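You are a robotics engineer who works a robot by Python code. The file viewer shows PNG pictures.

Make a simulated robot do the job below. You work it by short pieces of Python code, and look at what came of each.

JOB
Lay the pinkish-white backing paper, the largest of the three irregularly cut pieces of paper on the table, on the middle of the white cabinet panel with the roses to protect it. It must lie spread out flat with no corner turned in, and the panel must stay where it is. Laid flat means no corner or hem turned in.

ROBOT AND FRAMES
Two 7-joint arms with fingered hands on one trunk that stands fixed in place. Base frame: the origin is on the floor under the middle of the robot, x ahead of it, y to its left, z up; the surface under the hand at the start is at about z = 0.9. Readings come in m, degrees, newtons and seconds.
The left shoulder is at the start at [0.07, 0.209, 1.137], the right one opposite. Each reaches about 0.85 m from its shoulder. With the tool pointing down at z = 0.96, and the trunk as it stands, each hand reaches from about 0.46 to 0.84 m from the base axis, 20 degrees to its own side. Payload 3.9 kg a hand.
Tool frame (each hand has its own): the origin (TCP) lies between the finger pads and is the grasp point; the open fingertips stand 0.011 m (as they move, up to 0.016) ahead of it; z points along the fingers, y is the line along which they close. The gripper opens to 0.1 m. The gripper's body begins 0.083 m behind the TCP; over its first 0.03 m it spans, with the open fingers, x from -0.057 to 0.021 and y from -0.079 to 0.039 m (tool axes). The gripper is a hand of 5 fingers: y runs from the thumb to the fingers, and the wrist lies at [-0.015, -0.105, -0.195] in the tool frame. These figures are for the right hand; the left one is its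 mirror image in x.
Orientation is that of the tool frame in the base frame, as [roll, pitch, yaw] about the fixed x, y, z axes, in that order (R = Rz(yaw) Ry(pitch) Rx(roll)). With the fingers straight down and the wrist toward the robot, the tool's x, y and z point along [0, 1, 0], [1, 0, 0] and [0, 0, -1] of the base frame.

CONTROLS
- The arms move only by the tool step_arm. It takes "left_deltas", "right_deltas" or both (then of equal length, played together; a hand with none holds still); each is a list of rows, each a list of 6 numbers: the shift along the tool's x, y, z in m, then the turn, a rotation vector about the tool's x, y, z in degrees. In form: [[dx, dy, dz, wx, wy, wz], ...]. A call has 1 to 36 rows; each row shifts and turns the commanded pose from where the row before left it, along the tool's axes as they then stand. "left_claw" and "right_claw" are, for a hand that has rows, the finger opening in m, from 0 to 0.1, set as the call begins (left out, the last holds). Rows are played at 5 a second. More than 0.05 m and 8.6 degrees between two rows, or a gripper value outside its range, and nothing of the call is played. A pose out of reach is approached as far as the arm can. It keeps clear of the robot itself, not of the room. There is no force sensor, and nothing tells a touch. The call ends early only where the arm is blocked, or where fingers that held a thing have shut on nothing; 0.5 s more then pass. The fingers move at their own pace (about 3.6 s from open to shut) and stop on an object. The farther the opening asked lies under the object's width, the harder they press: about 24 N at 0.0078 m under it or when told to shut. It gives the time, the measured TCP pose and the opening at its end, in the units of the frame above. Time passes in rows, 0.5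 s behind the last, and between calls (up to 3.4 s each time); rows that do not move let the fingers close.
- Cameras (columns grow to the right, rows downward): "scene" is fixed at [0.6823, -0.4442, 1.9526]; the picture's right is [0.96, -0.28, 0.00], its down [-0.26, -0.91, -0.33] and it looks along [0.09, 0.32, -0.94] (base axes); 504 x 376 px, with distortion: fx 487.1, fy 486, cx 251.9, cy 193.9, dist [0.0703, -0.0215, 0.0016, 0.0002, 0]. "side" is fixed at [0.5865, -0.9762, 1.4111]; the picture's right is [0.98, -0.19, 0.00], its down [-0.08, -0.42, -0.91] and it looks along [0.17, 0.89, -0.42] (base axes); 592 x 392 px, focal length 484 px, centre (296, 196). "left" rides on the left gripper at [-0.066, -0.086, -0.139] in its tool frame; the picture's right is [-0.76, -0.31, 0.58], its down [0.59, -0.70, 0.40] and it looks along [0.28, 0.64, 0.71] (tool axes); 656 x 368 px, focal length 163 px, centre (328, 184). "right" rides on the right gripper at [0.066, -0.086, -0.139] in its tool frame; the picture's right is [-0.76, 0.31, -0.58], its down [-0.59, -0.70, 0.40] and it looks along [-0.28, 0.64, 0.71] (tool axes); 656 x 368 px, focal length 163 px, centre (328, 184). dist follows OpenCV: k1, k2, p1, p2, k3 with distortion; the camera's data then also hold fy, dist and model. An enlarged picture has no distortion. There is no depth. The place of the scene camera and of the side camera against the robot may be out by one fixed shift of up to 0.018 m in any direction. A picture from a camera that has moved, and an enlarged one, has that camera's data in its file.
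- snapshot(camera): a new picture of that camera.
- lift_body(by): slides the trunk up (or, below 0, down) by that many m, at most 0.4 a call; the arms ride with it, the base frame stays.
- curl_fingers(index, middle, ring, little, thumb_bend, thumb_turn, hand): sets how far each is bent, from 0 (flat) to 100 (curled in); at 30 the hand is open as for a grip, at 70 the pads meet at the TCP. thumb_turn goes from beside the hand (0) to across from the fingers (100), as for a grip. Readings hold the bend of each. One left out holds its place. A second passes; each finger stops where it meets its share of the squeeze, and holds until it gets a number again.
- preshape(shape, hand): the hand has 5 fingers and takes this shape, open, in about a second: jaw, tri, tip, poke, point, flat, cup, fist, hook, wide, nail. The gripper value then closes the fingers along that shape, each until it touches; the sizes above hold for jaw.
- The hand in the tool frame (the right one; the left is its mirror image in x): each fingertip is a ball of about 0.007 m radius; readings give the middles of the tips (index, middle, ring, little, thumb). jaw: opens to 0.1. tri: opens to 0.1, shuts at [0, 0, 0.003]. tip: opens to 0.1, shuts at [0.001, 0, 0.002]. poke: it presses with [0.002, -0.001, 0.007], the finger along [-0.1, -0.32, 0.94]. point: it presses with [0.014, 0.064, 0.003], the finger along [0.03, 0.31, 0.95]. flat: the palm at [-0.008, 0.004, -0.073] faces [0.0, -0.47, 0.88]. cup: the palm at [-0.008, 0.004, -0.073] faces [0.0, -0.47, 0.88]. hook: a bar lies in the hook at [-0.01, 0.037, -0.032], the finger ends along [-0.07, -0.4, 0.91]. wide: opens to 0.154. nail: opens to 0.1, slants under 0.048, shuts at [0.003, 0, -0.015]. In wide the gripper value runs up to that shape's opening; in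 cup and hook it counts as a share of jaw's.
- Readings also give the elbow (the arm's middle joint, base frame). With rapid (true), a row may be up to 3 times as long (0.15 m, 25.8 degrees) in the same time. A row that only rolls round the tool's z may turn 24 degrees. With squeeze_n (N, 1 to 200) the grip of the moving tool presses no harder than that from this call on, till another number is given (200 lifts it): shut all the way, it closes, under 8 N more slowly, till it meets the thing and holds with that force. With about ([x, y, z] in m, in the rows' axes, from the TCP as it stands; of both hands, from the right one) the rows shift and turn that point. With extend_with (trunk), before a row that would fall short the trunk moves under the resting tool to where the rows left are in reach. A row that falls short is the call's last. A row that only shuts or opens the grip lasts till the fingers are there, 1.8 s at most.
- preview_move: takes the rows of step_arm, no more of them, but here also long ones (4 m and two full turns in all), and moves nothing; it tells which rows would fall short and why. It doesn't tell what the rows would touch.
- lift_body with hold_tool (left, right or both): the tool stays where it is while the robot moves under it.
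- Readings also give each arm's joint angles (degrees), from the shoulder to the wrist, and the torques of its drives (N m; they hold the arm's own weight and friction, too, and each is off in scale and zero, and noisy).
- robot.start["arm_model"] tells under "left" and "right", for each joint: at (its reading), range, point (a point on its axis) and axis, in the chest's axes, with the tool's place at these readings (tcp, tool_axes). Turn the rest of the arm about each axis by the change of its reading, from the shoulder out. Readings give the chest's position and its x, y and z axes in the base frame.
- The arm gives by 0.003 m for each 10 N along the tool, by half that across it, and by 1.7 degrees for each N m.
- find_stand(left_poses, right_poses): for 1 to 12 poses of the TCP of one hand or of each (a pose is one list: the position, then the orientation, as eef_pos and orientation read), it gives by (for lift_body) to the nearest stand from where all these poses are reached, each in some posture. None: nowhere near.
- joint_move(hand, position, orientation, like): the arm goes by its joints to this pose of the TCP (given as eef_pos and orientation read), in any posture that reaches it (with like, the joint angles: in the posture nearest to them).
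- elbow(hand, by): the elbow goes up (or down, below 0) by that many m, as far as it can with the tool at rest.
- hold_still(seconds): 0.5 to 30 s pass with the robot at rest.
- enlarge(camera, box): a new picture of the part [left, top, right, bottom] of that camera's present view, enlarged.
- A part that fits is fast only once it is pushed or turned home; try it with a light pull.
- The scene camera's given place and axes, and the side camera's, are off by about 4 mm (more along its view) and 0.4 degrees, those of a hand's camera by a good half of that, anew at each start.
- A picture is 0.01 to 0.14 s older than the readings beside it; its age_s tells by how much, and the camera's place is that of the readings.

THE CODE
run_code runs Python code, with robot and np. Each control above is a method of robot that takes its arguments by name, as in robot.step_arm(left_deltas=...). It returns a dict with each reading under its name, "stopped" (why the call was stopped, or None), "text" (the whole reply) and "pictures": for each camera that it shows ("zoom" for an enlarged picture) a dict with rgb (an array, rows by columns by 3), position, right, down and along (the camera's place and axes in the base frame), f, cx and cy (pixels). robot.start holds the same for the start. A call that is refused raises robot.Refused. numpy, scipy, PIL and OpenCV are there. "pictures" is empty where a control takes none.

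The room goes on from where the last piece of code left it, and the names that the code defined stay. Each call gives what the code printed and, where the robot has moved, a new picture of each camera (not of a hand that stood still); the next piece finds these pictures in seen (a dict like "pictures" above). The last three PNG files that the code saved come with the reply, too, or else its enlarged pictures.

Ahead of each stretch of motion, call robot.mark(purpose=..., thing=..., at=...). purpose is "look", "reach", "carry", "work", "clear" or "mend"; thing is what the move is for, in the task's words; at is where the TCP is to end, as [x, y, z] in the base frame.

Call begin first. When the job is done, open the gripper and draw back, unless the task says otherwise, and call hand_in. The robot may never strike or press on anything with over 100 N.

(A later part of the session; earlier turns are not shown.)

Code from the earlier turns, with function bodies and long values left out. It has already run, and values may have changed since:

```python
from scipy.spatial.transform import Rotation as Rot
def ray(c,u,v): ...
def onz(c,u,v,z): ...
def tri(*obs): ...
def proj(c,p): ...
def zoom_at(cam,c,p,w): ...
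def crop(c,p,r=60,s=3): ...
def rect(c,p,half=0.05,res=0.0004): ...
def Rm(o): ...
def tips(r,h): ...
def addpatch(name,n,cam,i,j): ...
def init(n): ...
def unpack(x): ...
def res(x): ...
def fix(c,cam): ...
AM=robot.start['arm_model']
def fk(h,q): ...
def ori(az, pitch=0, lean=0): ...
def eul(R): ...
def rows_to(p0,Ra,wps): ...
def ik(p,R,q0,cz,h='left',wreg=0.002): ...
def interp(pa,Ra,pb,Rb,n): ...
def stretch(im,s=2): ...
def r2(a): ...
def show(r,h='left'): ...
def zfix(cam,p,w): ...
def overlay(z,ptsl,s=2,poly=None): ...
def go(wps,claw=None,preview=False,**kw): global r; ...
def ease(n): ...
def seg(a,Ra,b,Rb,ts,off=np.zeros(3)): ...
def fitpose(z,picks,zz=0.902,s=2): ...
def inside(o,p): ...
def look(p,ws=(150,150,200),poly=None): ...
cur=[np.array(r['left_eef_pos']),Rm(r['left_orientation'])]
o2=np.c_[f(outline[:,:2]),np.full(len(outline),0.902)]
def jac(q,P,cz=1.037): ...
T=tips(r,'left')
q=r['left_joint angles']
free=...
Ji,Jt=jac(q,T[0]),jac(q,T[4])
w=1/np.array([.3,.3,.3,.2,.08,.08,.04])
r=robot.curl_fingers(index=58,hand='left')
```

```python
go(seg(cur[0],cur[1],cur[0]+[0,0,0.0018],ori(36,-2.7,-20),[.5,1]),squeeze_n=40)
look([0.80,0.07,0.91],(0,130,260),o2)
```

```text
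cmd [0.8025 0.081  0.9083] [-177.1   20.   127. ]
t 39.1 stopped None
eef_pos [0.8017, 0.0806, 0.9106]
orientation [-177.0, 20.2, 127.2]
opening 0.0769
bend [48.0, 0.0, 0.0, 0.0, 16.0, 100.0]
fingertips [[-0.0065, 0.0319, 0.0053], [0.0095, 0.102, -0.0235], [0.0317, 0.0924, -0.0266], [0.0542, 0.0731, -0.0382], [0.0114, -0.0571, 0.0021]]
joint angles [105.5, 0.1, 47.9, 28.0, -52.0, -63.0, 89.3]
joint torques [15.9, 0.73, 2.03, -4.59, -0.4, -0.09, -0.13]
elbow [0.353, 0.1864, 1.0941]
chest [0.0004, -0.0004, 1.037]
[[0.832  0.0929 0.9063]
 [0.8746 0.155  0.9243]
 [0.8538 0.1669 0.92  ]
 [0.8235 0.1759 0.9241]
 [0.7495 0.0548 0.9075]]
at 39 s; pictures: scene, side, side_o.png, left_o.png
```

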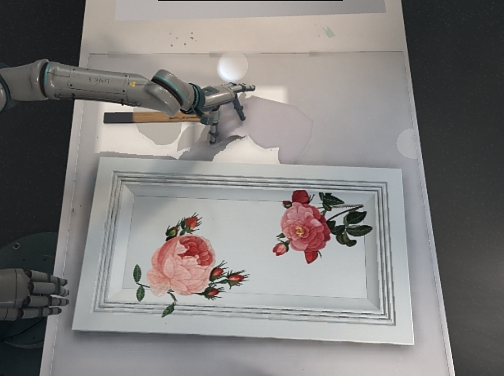

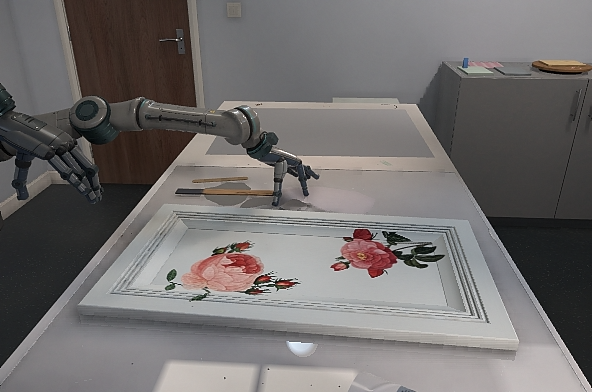

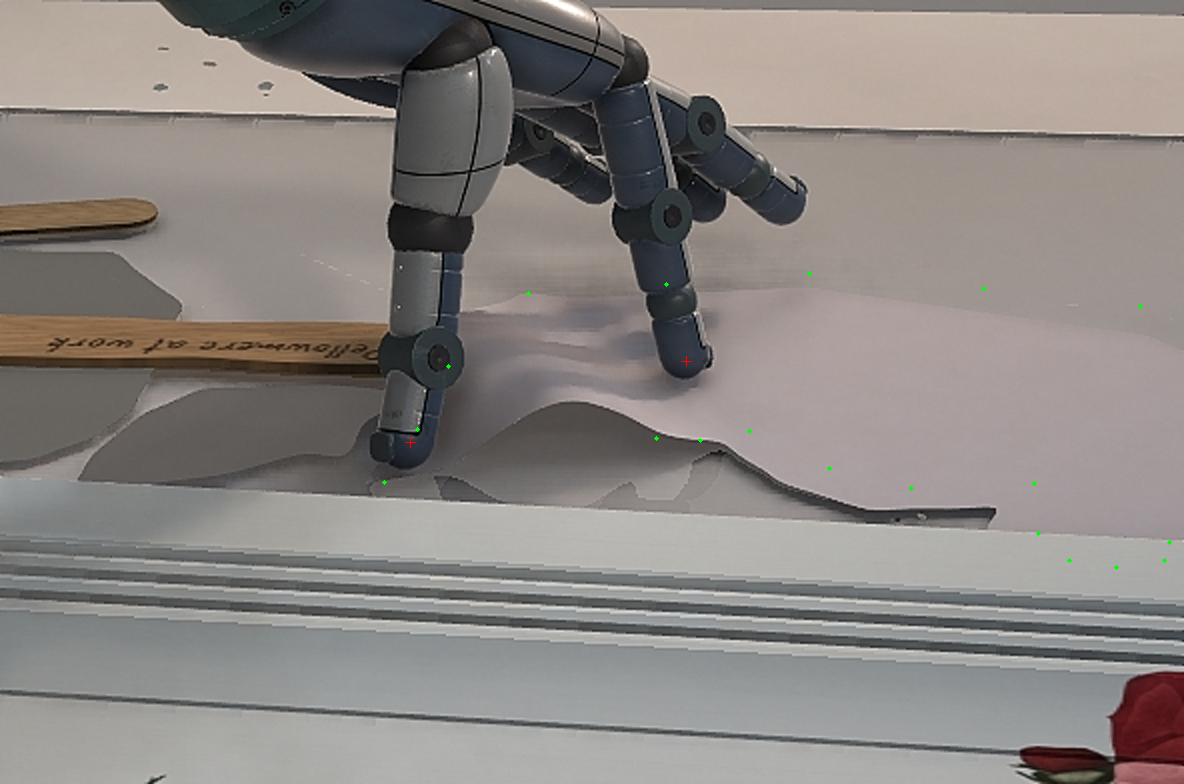

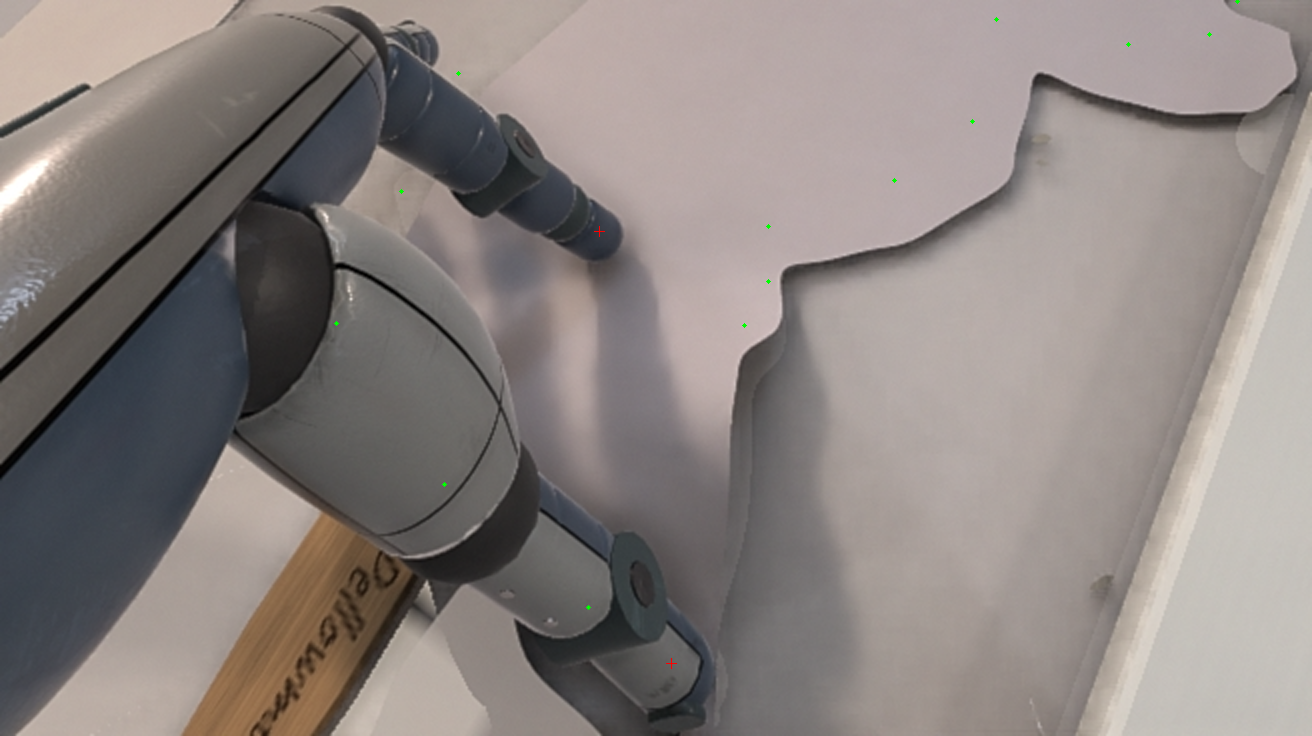

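```python
r=robot.curl_fingers(thumb_bend=66,hand='left');show(r)
look([0.80,0.07,0.91],(0,130,260))
```

```text
t 40.4 stopped None
eef_pos [0.8001, 0.0794, 0.9136]
orientation [-176.5, 20.3, 127.4]
opening 0.0586
bend [47.0, 0.0, 0.0, 0.0, 70.0, 100.0]
fingertips [[-0.0068, 0.033, 0.005], [0.0095, 0.102, -0.0235], [0.0317, 0.0924, -0.0266], [0.0542, 0.0731, -0.0382], [0.0059, -0.0391, 0.0073]]
joint angles [105.5, 0.1, 48.3, 27.6, -51.5, -63.5, 89.0]
joint torques [13.06, 1.27, 0.88, -3.86, -0.79, -0.54, -0.28]
elbow [0.353, 0.1864, 1.0941]
chest [-0.0015, -0.001, 1.0376]
[[0.8314 0.0922 0.9094]
 [0.8731 0.1539 0.9265]
 [0.8522 0.1658 0.9222]
 [0.8219 0.1748 0.9264]
 [0.7664 0.0585 0.907 ]]
at 41 s; pictures: scene, left, side, side_o.png, left_o.png
```

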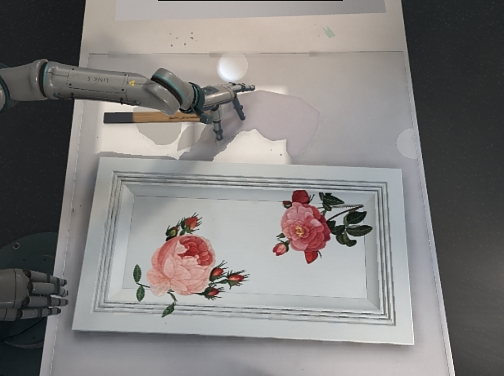

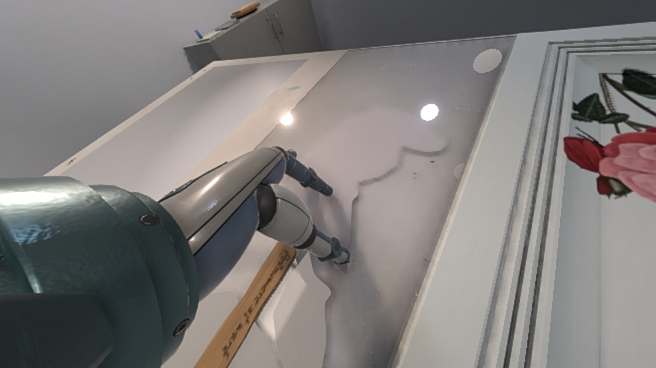

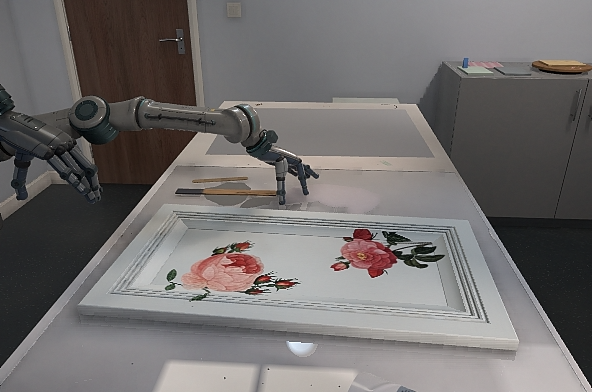

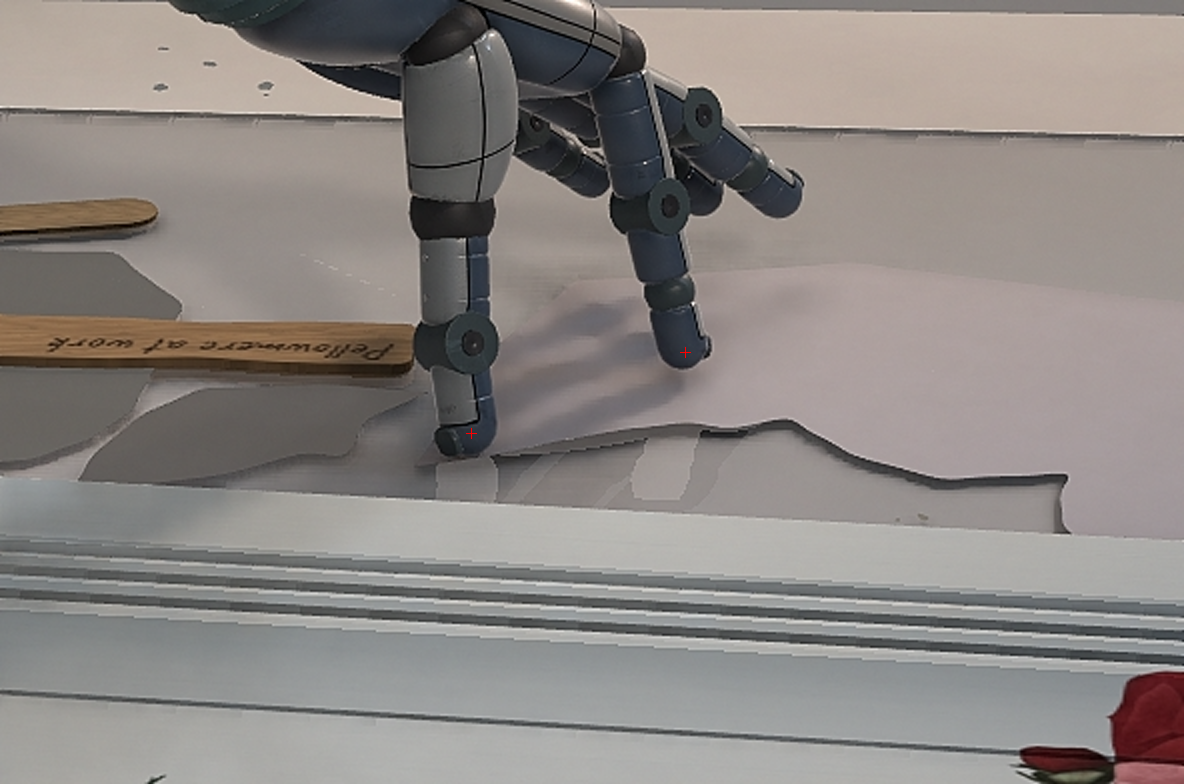

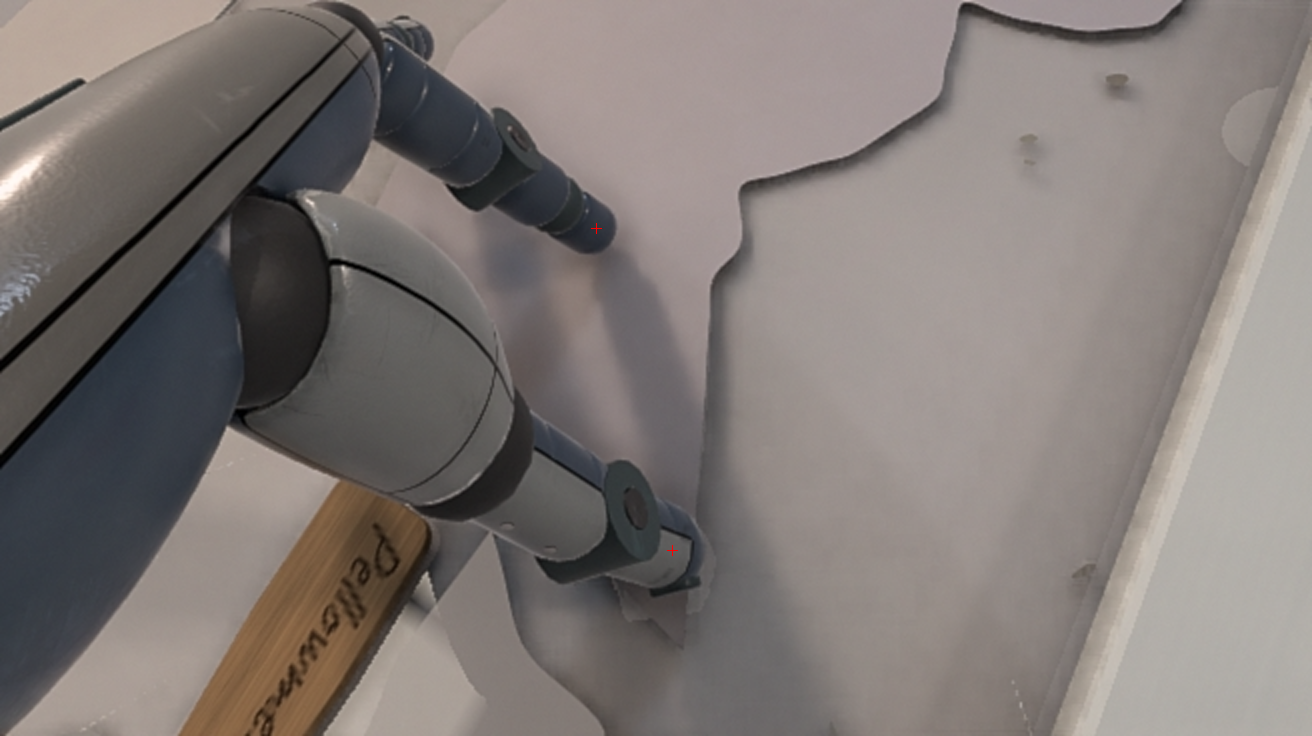

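```python
go(seg(cur[0],cur[1],[0.806,0.092,0.9138],ori(36,0,-20),ease(4)))
look([0.82,0.08,0.91],(170,130,260))
```

```text
cmd [0.806  0.092  0.9138] [180.  20. 126.]
t 41.8 stopped None
eef_pos [0.8037, 0.0899, 0.9173]
orientation [-179.3, 20.0, 126.2]
opening 0.0558
bend [47.0, 0.0, 0.0, 0.0, 7.0, 100.0]
fingertips [[-0.0068, 0.033, 0.005], [0.0095, 0.102, -0.0235], [0.0317, 0.0924, -0.0266], [0.0542, 0.0731, -0.0382], [0.0063, -0.0369, 0.0073]]
joint angles [106.8, 2.7, 49.8, 32.3, -57.9, -61.5, 91.2]
joint torques [16.06, 2.16, 1.4, -4.32, -0.79, -0.19, -0.18]
elbow [0.3529, 0.2006, 1.1034]
chest [-0.0019, -0.0023, 1.037]
[[0.8351 0.1027 0.9145]
 [0.8765 0.1637 0.935 ]
 [0.8558 0.1757 0.9304]
 [0.8254 0.1847 0.9338]
 [0.7717 0.0709 0.9087]]
at 42 s; pictures: scene, left, side, scene_o.png, side_o.png, left_o.png
```

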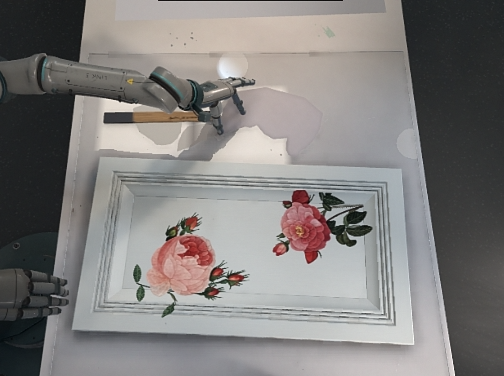

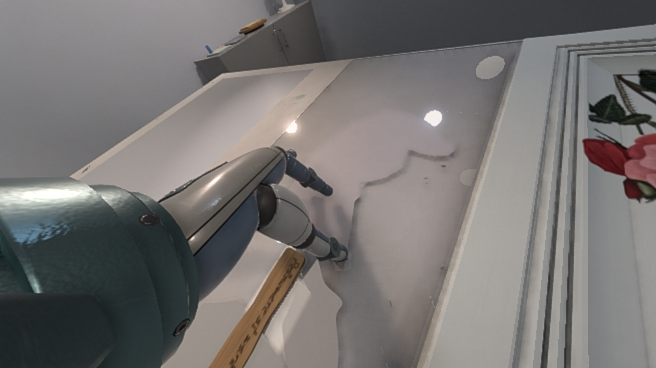

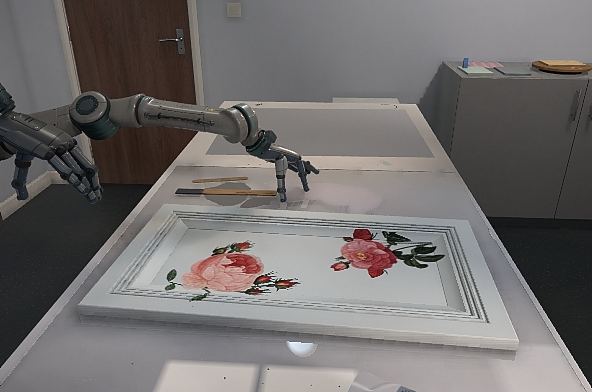

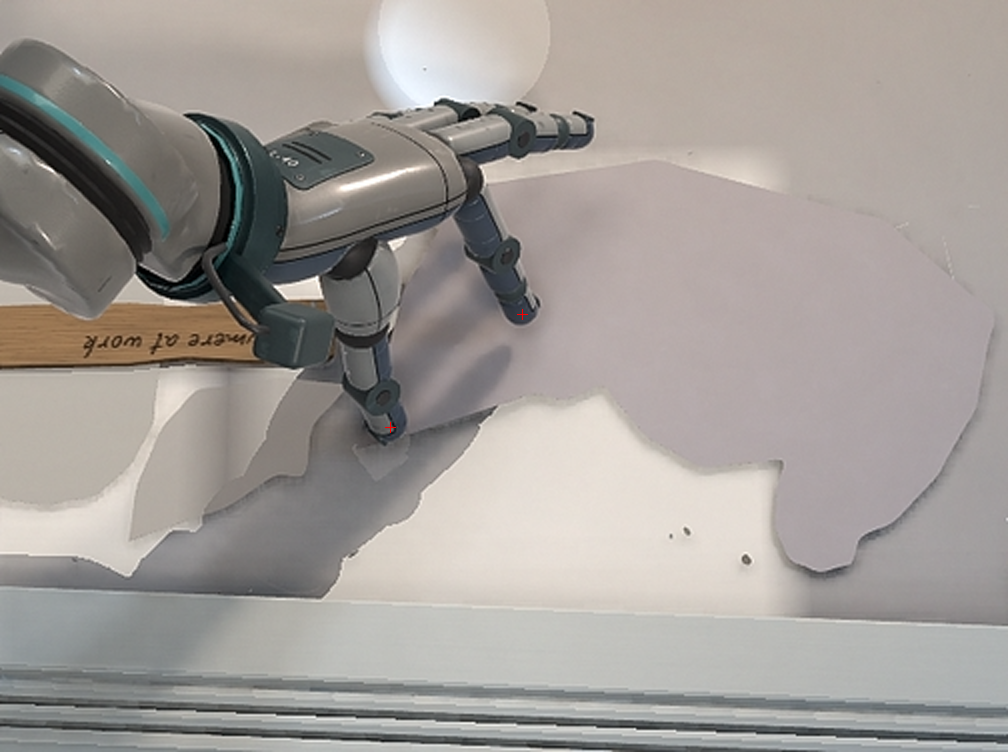

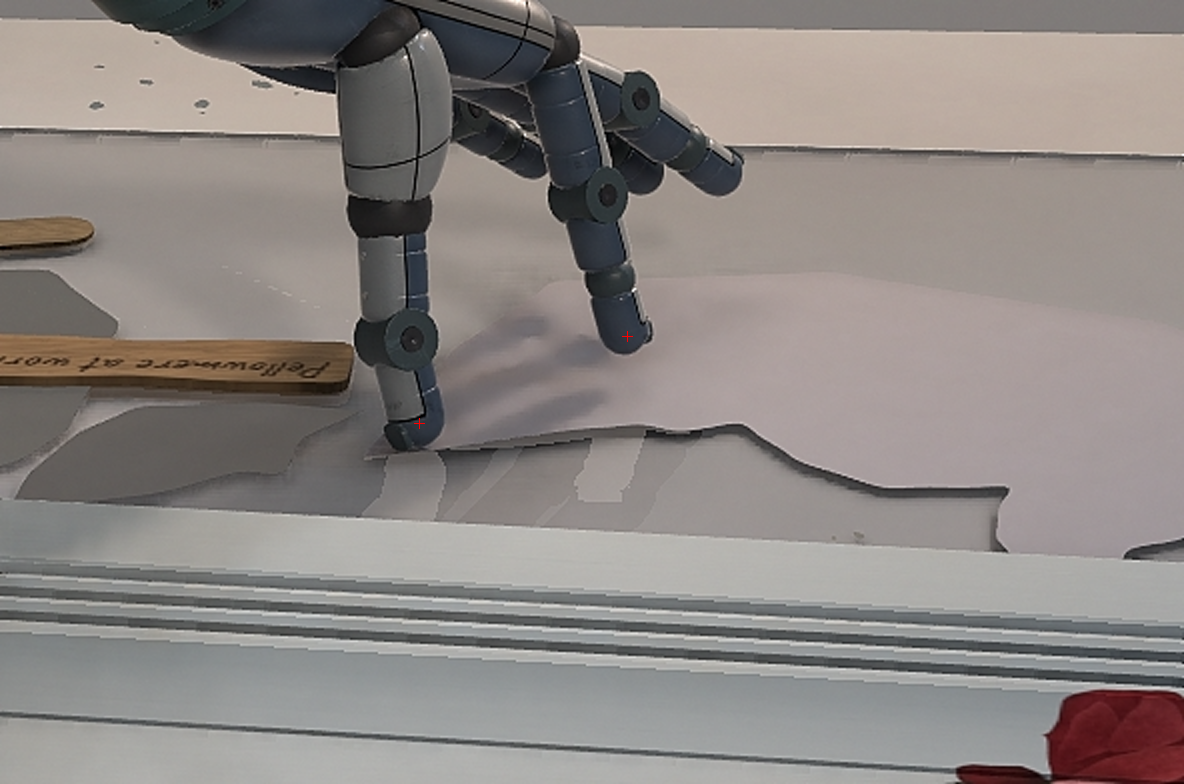

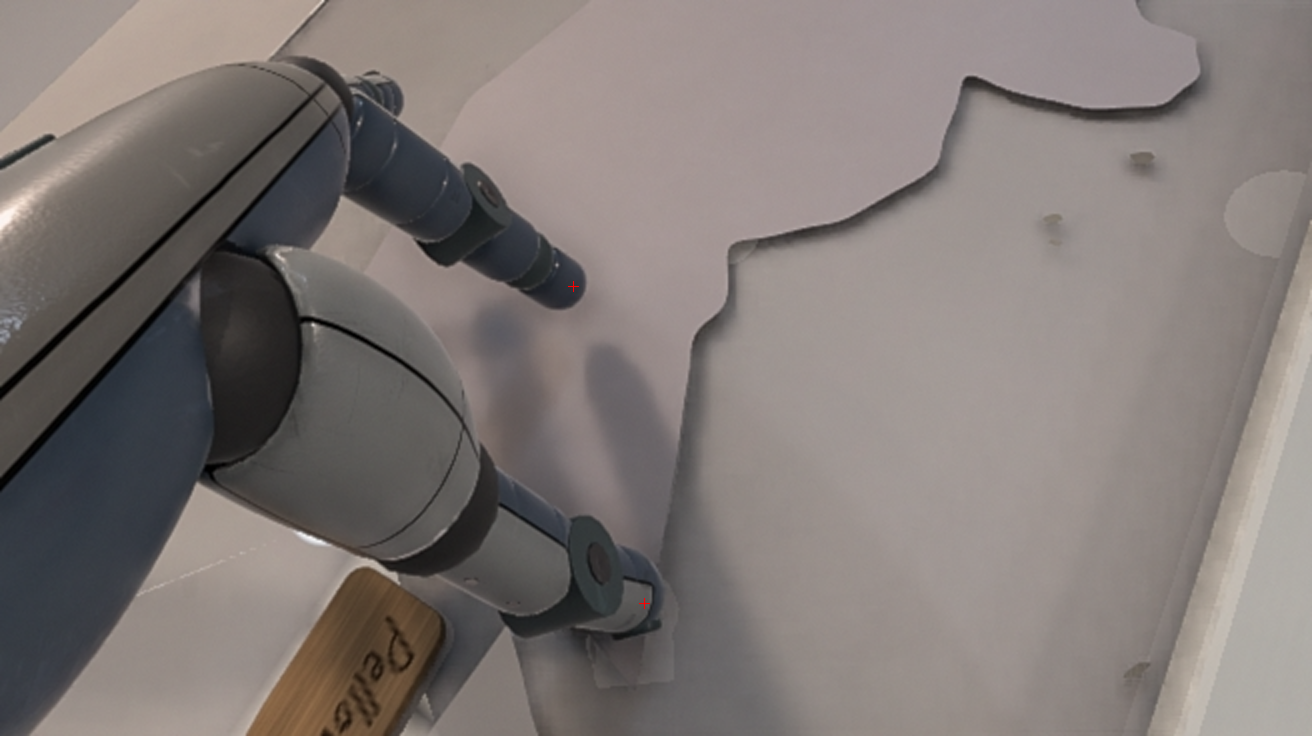

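```python
robot.mark(purpose='reach',thing='pinkish-white backing paper (gather an arch to grip)',at=[0.806,0.092,0.912])
def loads(r,k=1):
    T=tips(r,'left');q=r['left_joint angles'];Ji,Jt=jac(q,T[k]),jac(q,T[4]);M=np.c_[Ji[:,2],Jt[:,2],(Jt+Ji)[:,0]/2,(Jt+Ji)[:,1]/2]
    d=free-np.array(r['left_joint torques']);print('finger z, thumb z, x, y',np.linalg.lstsq(M*w[:,None],d*w,rcond=None)[0].round(1))
r=robot.curl_fingers(middle=38,hand='left');show(r);loads(r)
look([0.82,0.08,0.91],(0,130,260))
```

```text
t 43.1 stopped None
eef_pos [0.8036, 0.0902, 0.9178]
orientation [-179.3, 20.1, 126.2]
opening 0.0553
bend [47.0, 29.0, 0.0, 0.0, 7.0, 100.0]
fingertips [[-0.0068, 0.033, 0.005], [0.0111, 0.0581, 0.0037], [0.0317, 0.0924, -0.0266], [0.0542, 0.0731, -0.0382], [0.0078, -0.0361, 0.0075]]
joint angles [106.8, 2.7, 49.7, 32.3, -57.9, -61.5, 91.2]
joint torques [15.15, 1.71, 1.59, -4.44, -0.7, -0.28, -0.16]
elbow [0.3529, 0.2006, 1.1034]
chest [-0.002, -0.0022, 1.0371]
[[0.835  0.103  0.9151]
 [0.8452 0.1317 0.9098]
 [0.8557 0.176  0.9308]
 [0.8253 0.1851 0.9342]
 [0.7715 0.0728 0.9085]]
finger z, thumb z, x, y [-0.4  6.1 -0.3 -1.7]
at 43 s; pictures: scene, side, side_o.png, left_o.png
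```

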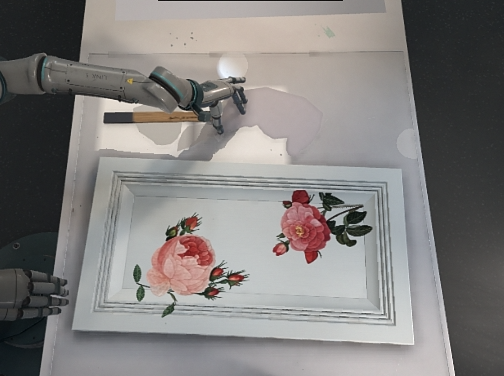

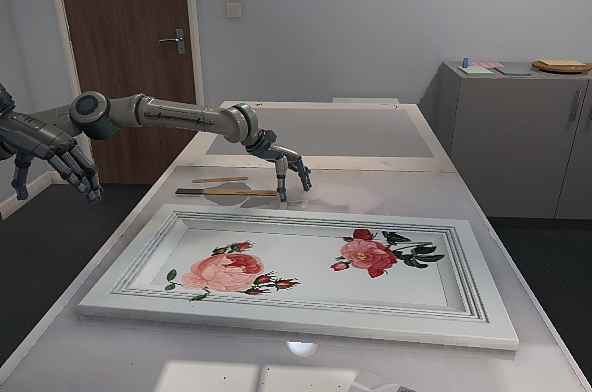

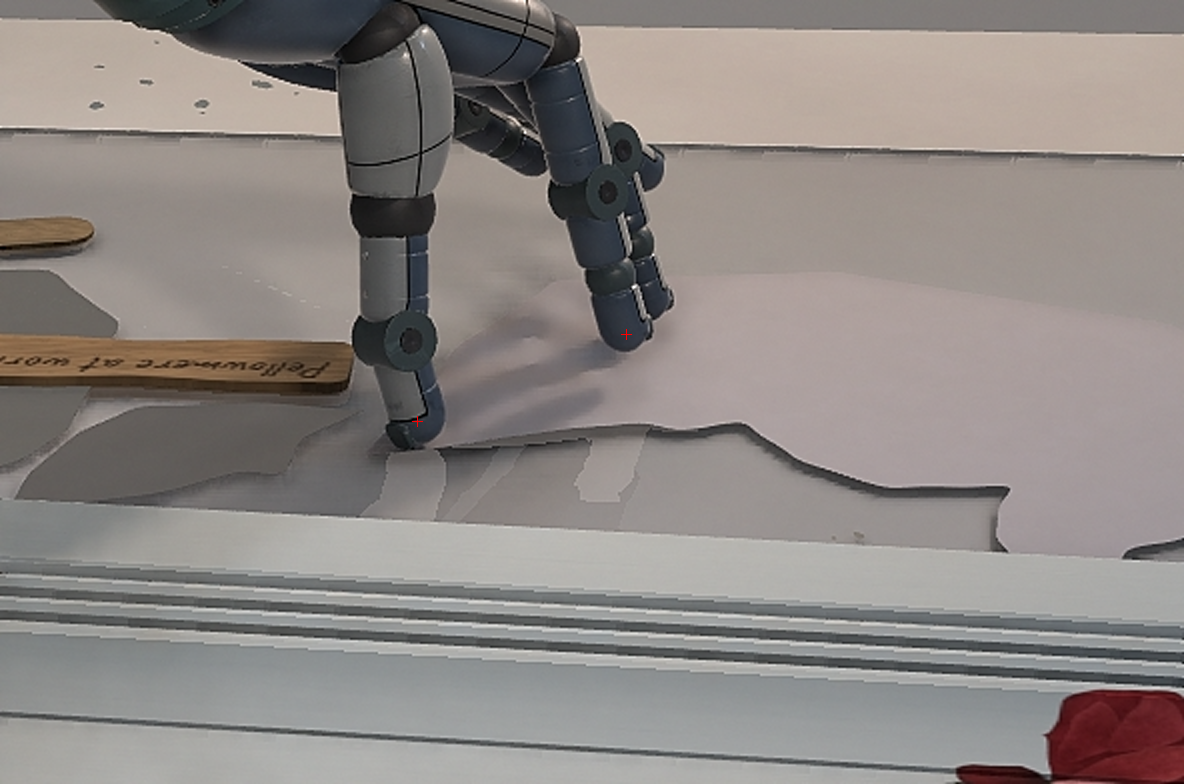

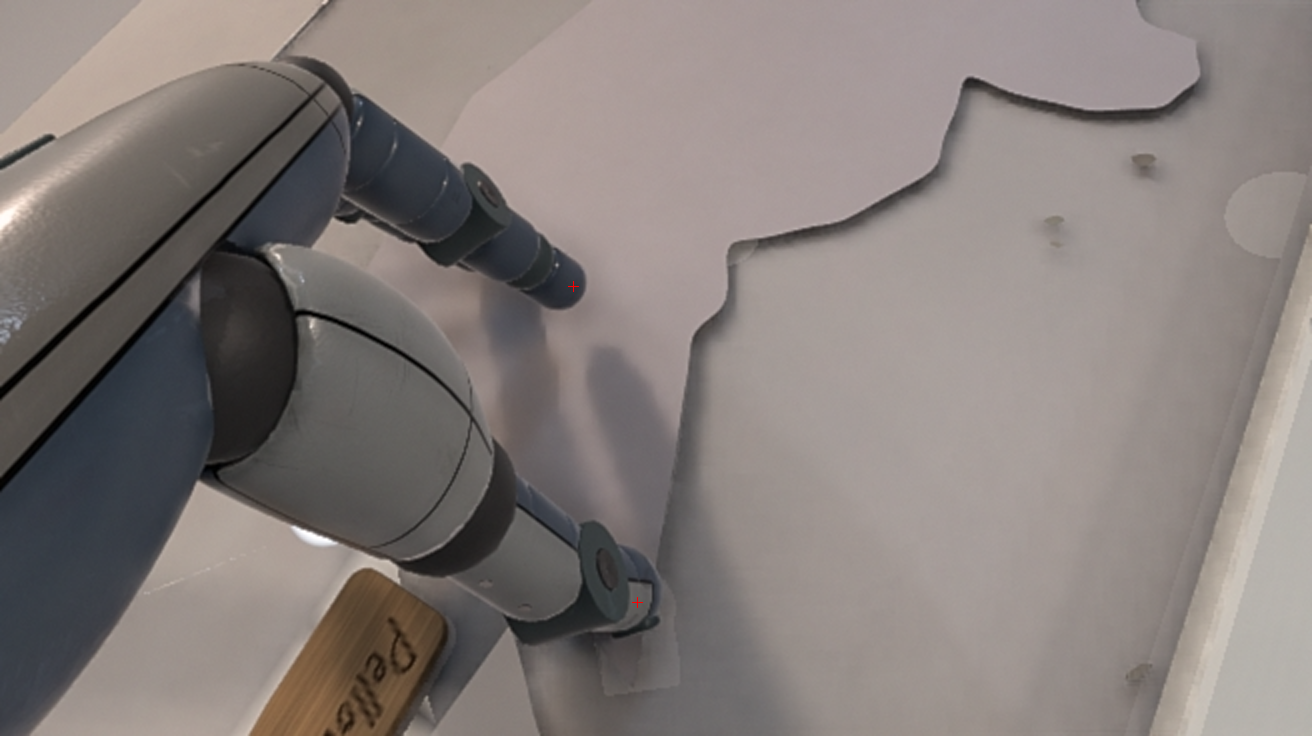

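```python
r=robot.curl_fingers(middle=48,hand='left');show(r);loads(r)
look([0.82,0.08,0.91],(0,130,260))
```

```text
t 44.0 stopped None
eef_pos [0.8043, 0.0902, 0.9178]
orientation [-179.3, 20.1, 126.2]
opening 0.0556
bend [47.0, 49.0, 0.0, 0.0, 21.0, 100.0]
fingertips [[-0.0068, 0.033, 0.005], [0.0114, 0.034, 0.0047], [0.0317, 0.0924, -0.0266], [0.0542, 0.0731, -0.0382], [0.0078, -0.0361, 0.0075]]
joint angles [106.8, 2.7, 49.8, 32.3, -57.9, -61.5, 91.2]
joint torques [15.18, 1.65, 1.72, -4.43, -0.68, -0.32, -0.16]
elbow [0.3529, 0.2006, 1.1034]
chest [-0.002, -0.0022, 1.0371]
[[0.8357 0.103  0.9151]
 [0.8264 0.1175 0.9091]
 [0.8564 0.176  0.9308]
 [0.826  0.1851 0.9342]
 [0.7722 0.0728 0.9085]]
finger z, thumb z, x, y [-0.2  5.7  0.1 -1.7]
at 44 s; pictures: scene, side, side_o.png, left_o.png
```

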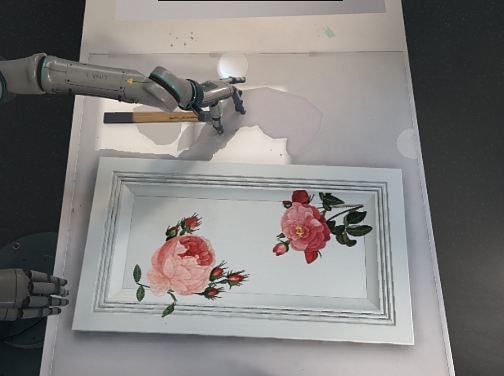

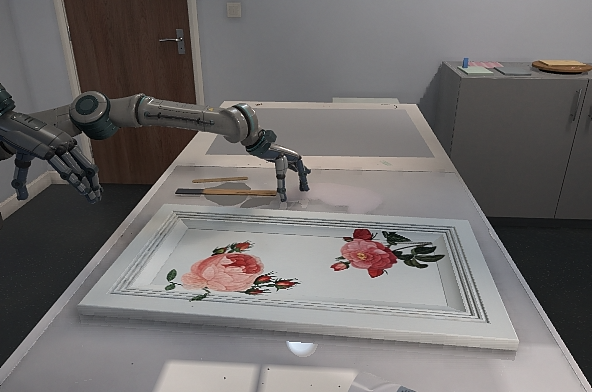

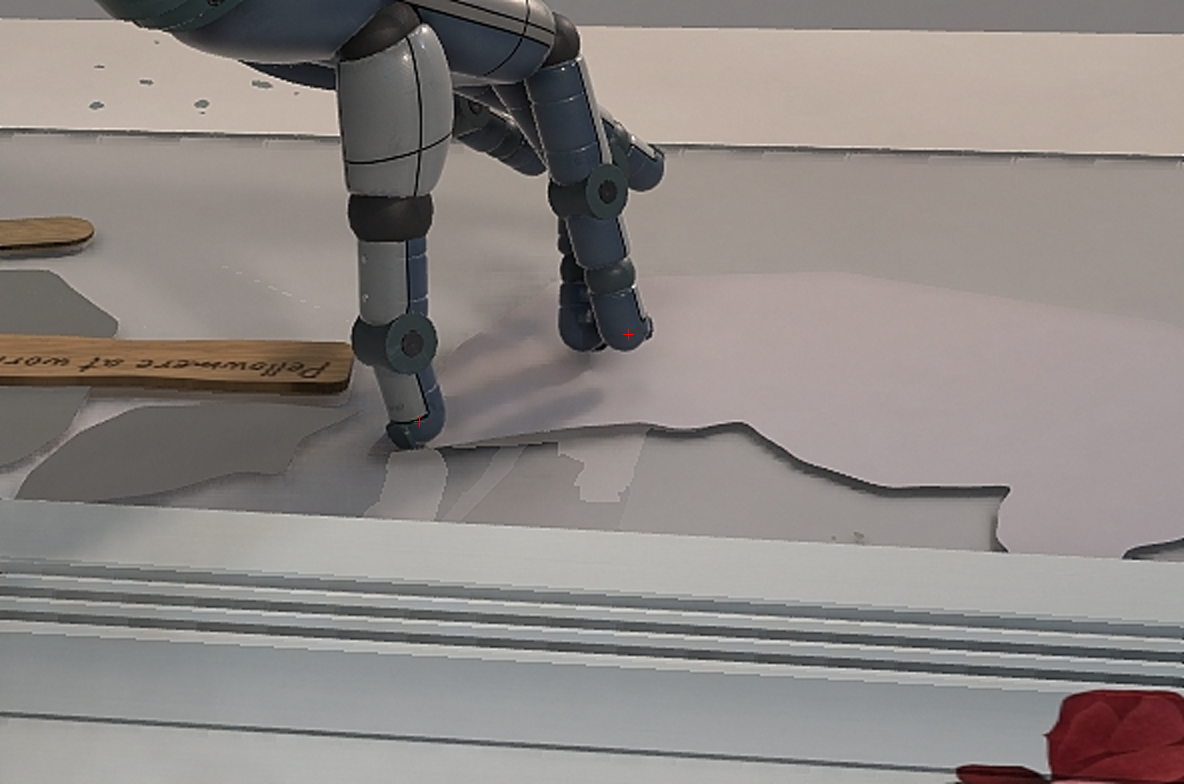

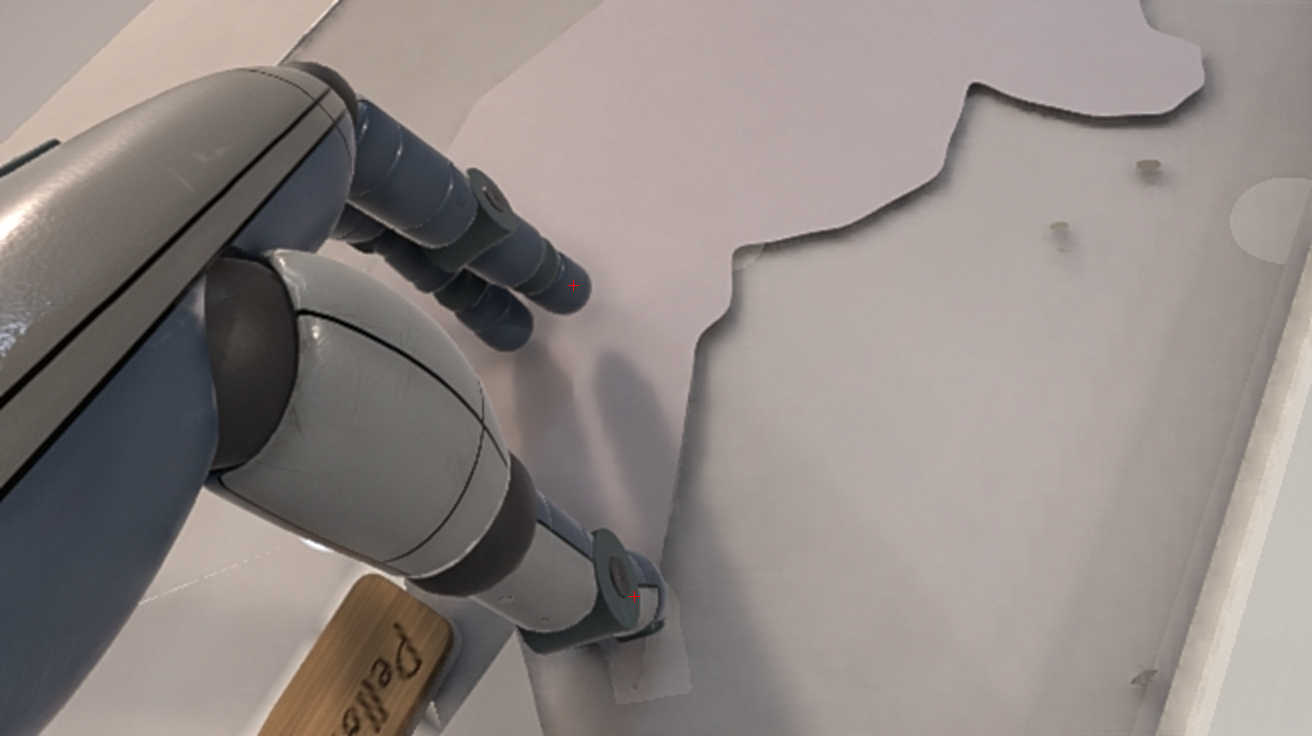

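```python
r=robot.curl_fingers(middle=30,hand='left')
tt=np.array([0.0078,-0.0361,0.0075]);a=cur[0]+cur[1]@tt
go(seg(a,cur[1],a+[0,0,-0.0003],ori(36,-2.4,-20),[.5,1],tt));loads(r)
look([0.82,0.08,0.91],(0,130,0))
```

```text
cmd [0.8063 0.0922 0.912 ] [-177.4   20.   126.9]
t 45.8 stopped None
eef_pos [0.8049, 0.0916, 0.9172]
orientation [-177.5, 20.1, 126.8]
opening 0.0545
bend [47.0, 30.0, 0.0, 0.0, 13.0, 100.0]
fingertips [[-0.0068, 0.033, 0.005], [0.0102, 0.0561, 0.0039], [0.0317, 0.0924, -0.0266], [0.0542, 0.0731, -0.0382], [0.0092, -0.0353, 0.0071]]
joint angles [104.5, 1.1, 51.9, 26.5, -55.2, -63.9, 87.6]
joint torques [14.53, 0.34, 1.74, -3.23, -0.29, 0.01, -0.09]
elbow [0.3539, 0.191, 1.0921]
chest [-0.0022, -0.0022, 1.0371]
[[0.8363 0.1043 0.9135]
 [0.8452 0.131  0.9077]
 [0.8573 0.1776 0.9275]
 [0.827  0.1867 0.9314]
 [0.7724 0.0757 0.9088]]
finger z, thumb z, x, y [ 0.6  6.3 -0.4  0.5]
at 46 s; pictures: scene, side, side_o.png
```

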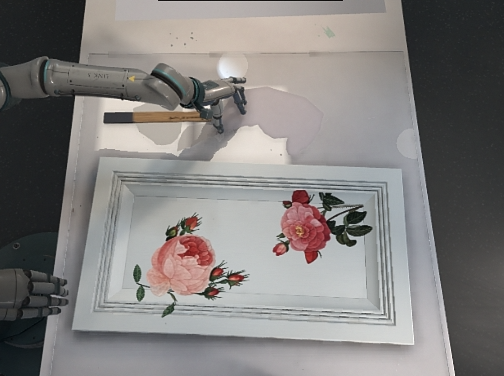

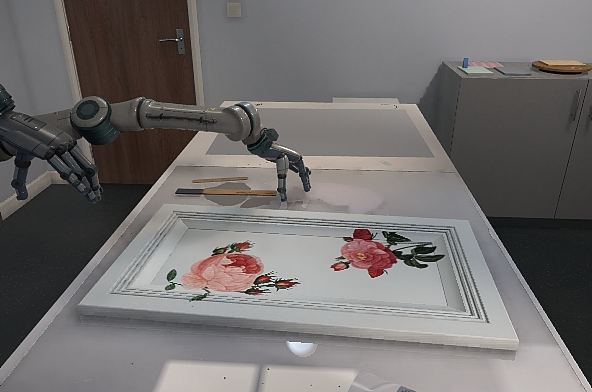

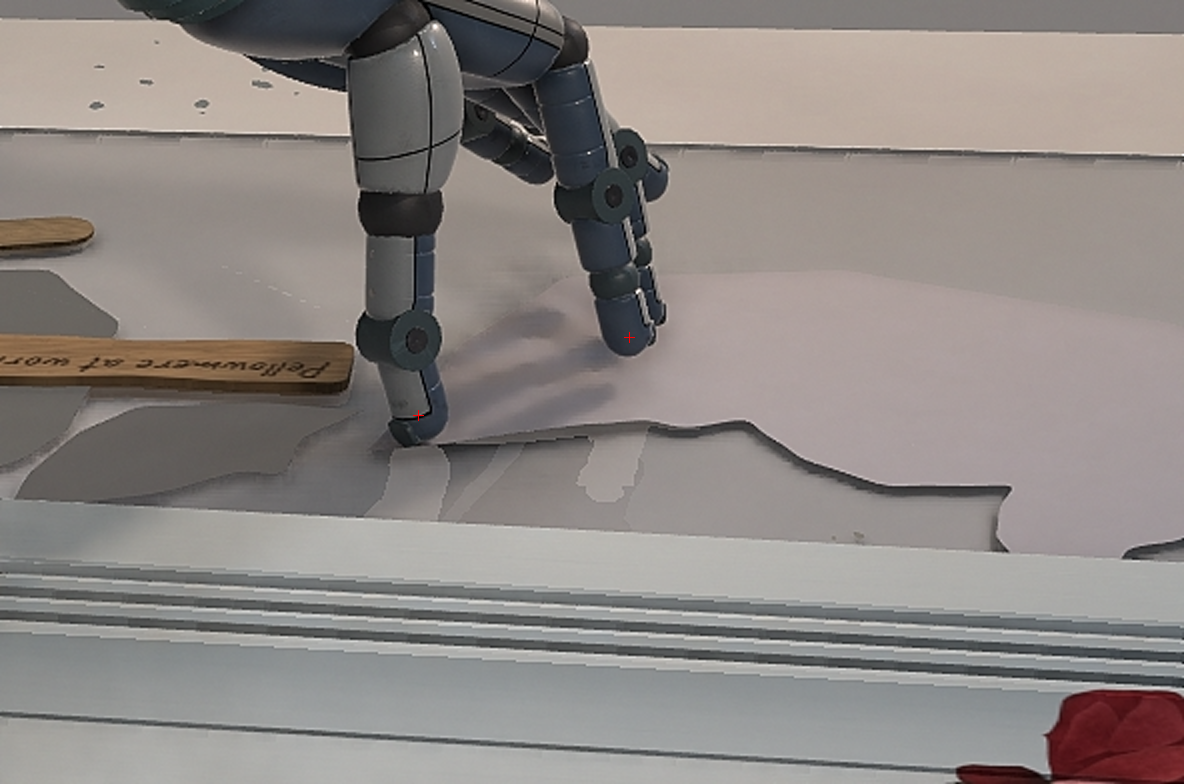

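```python
a=cur[0]+cur[1]@tt
if go(seg(a,cur[1],a,ori(36,-3.7,-22),[.5,1],tt)):
    loads(r)
    r=robot.curl_fingers(middle=46,hand='left');show(r);loads(r)
    look([0.82,0.08,0.91],(170,130,260))
```

```text
cmd [0.8063 0.0926 0.9113] [-176.    22.   127.5]
t 46.7 stopped None
eef_pos [0.8047, 0.0921, 0.918]
orientation [-176.4, 22.3, 127.5]
opening 0.051
bend [47.0, 30.0, 0.0, 0.0, 16.0, 100.0]
fingertips [[-0.0068, 0.033, 0.005], [0.0109, 0.057, 0.0036], [0.0317, 0.0924, -0.0266], [0.0542, 0.0731, -0.0382], [0.0118, -0.0314, 0.0073]]
joint angles [105.1, 2.7, 52.0, 28.6, -55.0, -62.0, 88.3]
joint torques [12.82, 0.69, 1.79, -2.65, -0.04, -0.3, -0.04]
elbow [0.3545, 0.2003, 1.0945]
chest [-0.0023, -0.0019, 1.0371]
[[0.836  0.1048 0.914 ]
 [0.8452 0.1324 0.9072]
 [0.8565 0.1788 0.9252]
 [0.8262 0.1879 0.9285]
 [0.7741 0.0798 0.9086]]
finger z, thumb z, x, y [ 5.   3.7 -0.   0.1]
t 47.7 stopped None
eef_pos [0.8048, 0.092, 0.9181]
orientation [-176.6, 22.2, 127.2]
opening 0.0517
bend [47.0, 36.0, 0.0, 0.0, 21.0, 100.0]
fingertips [[-0.0068, 0.033, 0.005], [0.0108, 0.0495, 0.0026], [0.0317, 0.0924, -0.0266], [0.0542, 0.0731, -0.0382], [0.01, -0.031, 0.0066]]
joint angles [105.1, 2.7, 52.0, 28.7, -55.1, -61.9, 88.2]
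joint torques [13.55, 0.45, 1.7, -2.57, 0.08, -0.22, 0.05]
elbow [0.3545, 0.2003, 1.0945]
chest [-0.0014, 0.0005, 1.0373]
[[0.8362 0.1046 0.9142]
 [0.8393 0.1281 0.9089]
 [0.857  0.1784 0.9256]
 [0.8267 0.1876 0.9289]
 [0.7753 0.079  0.9099]]
finger z, thumb z, x, y [6.7 1.  0.2 0.4]
at 48 s; pictures: scene, side, scene_o.png, side_o.png, left_o.png
```

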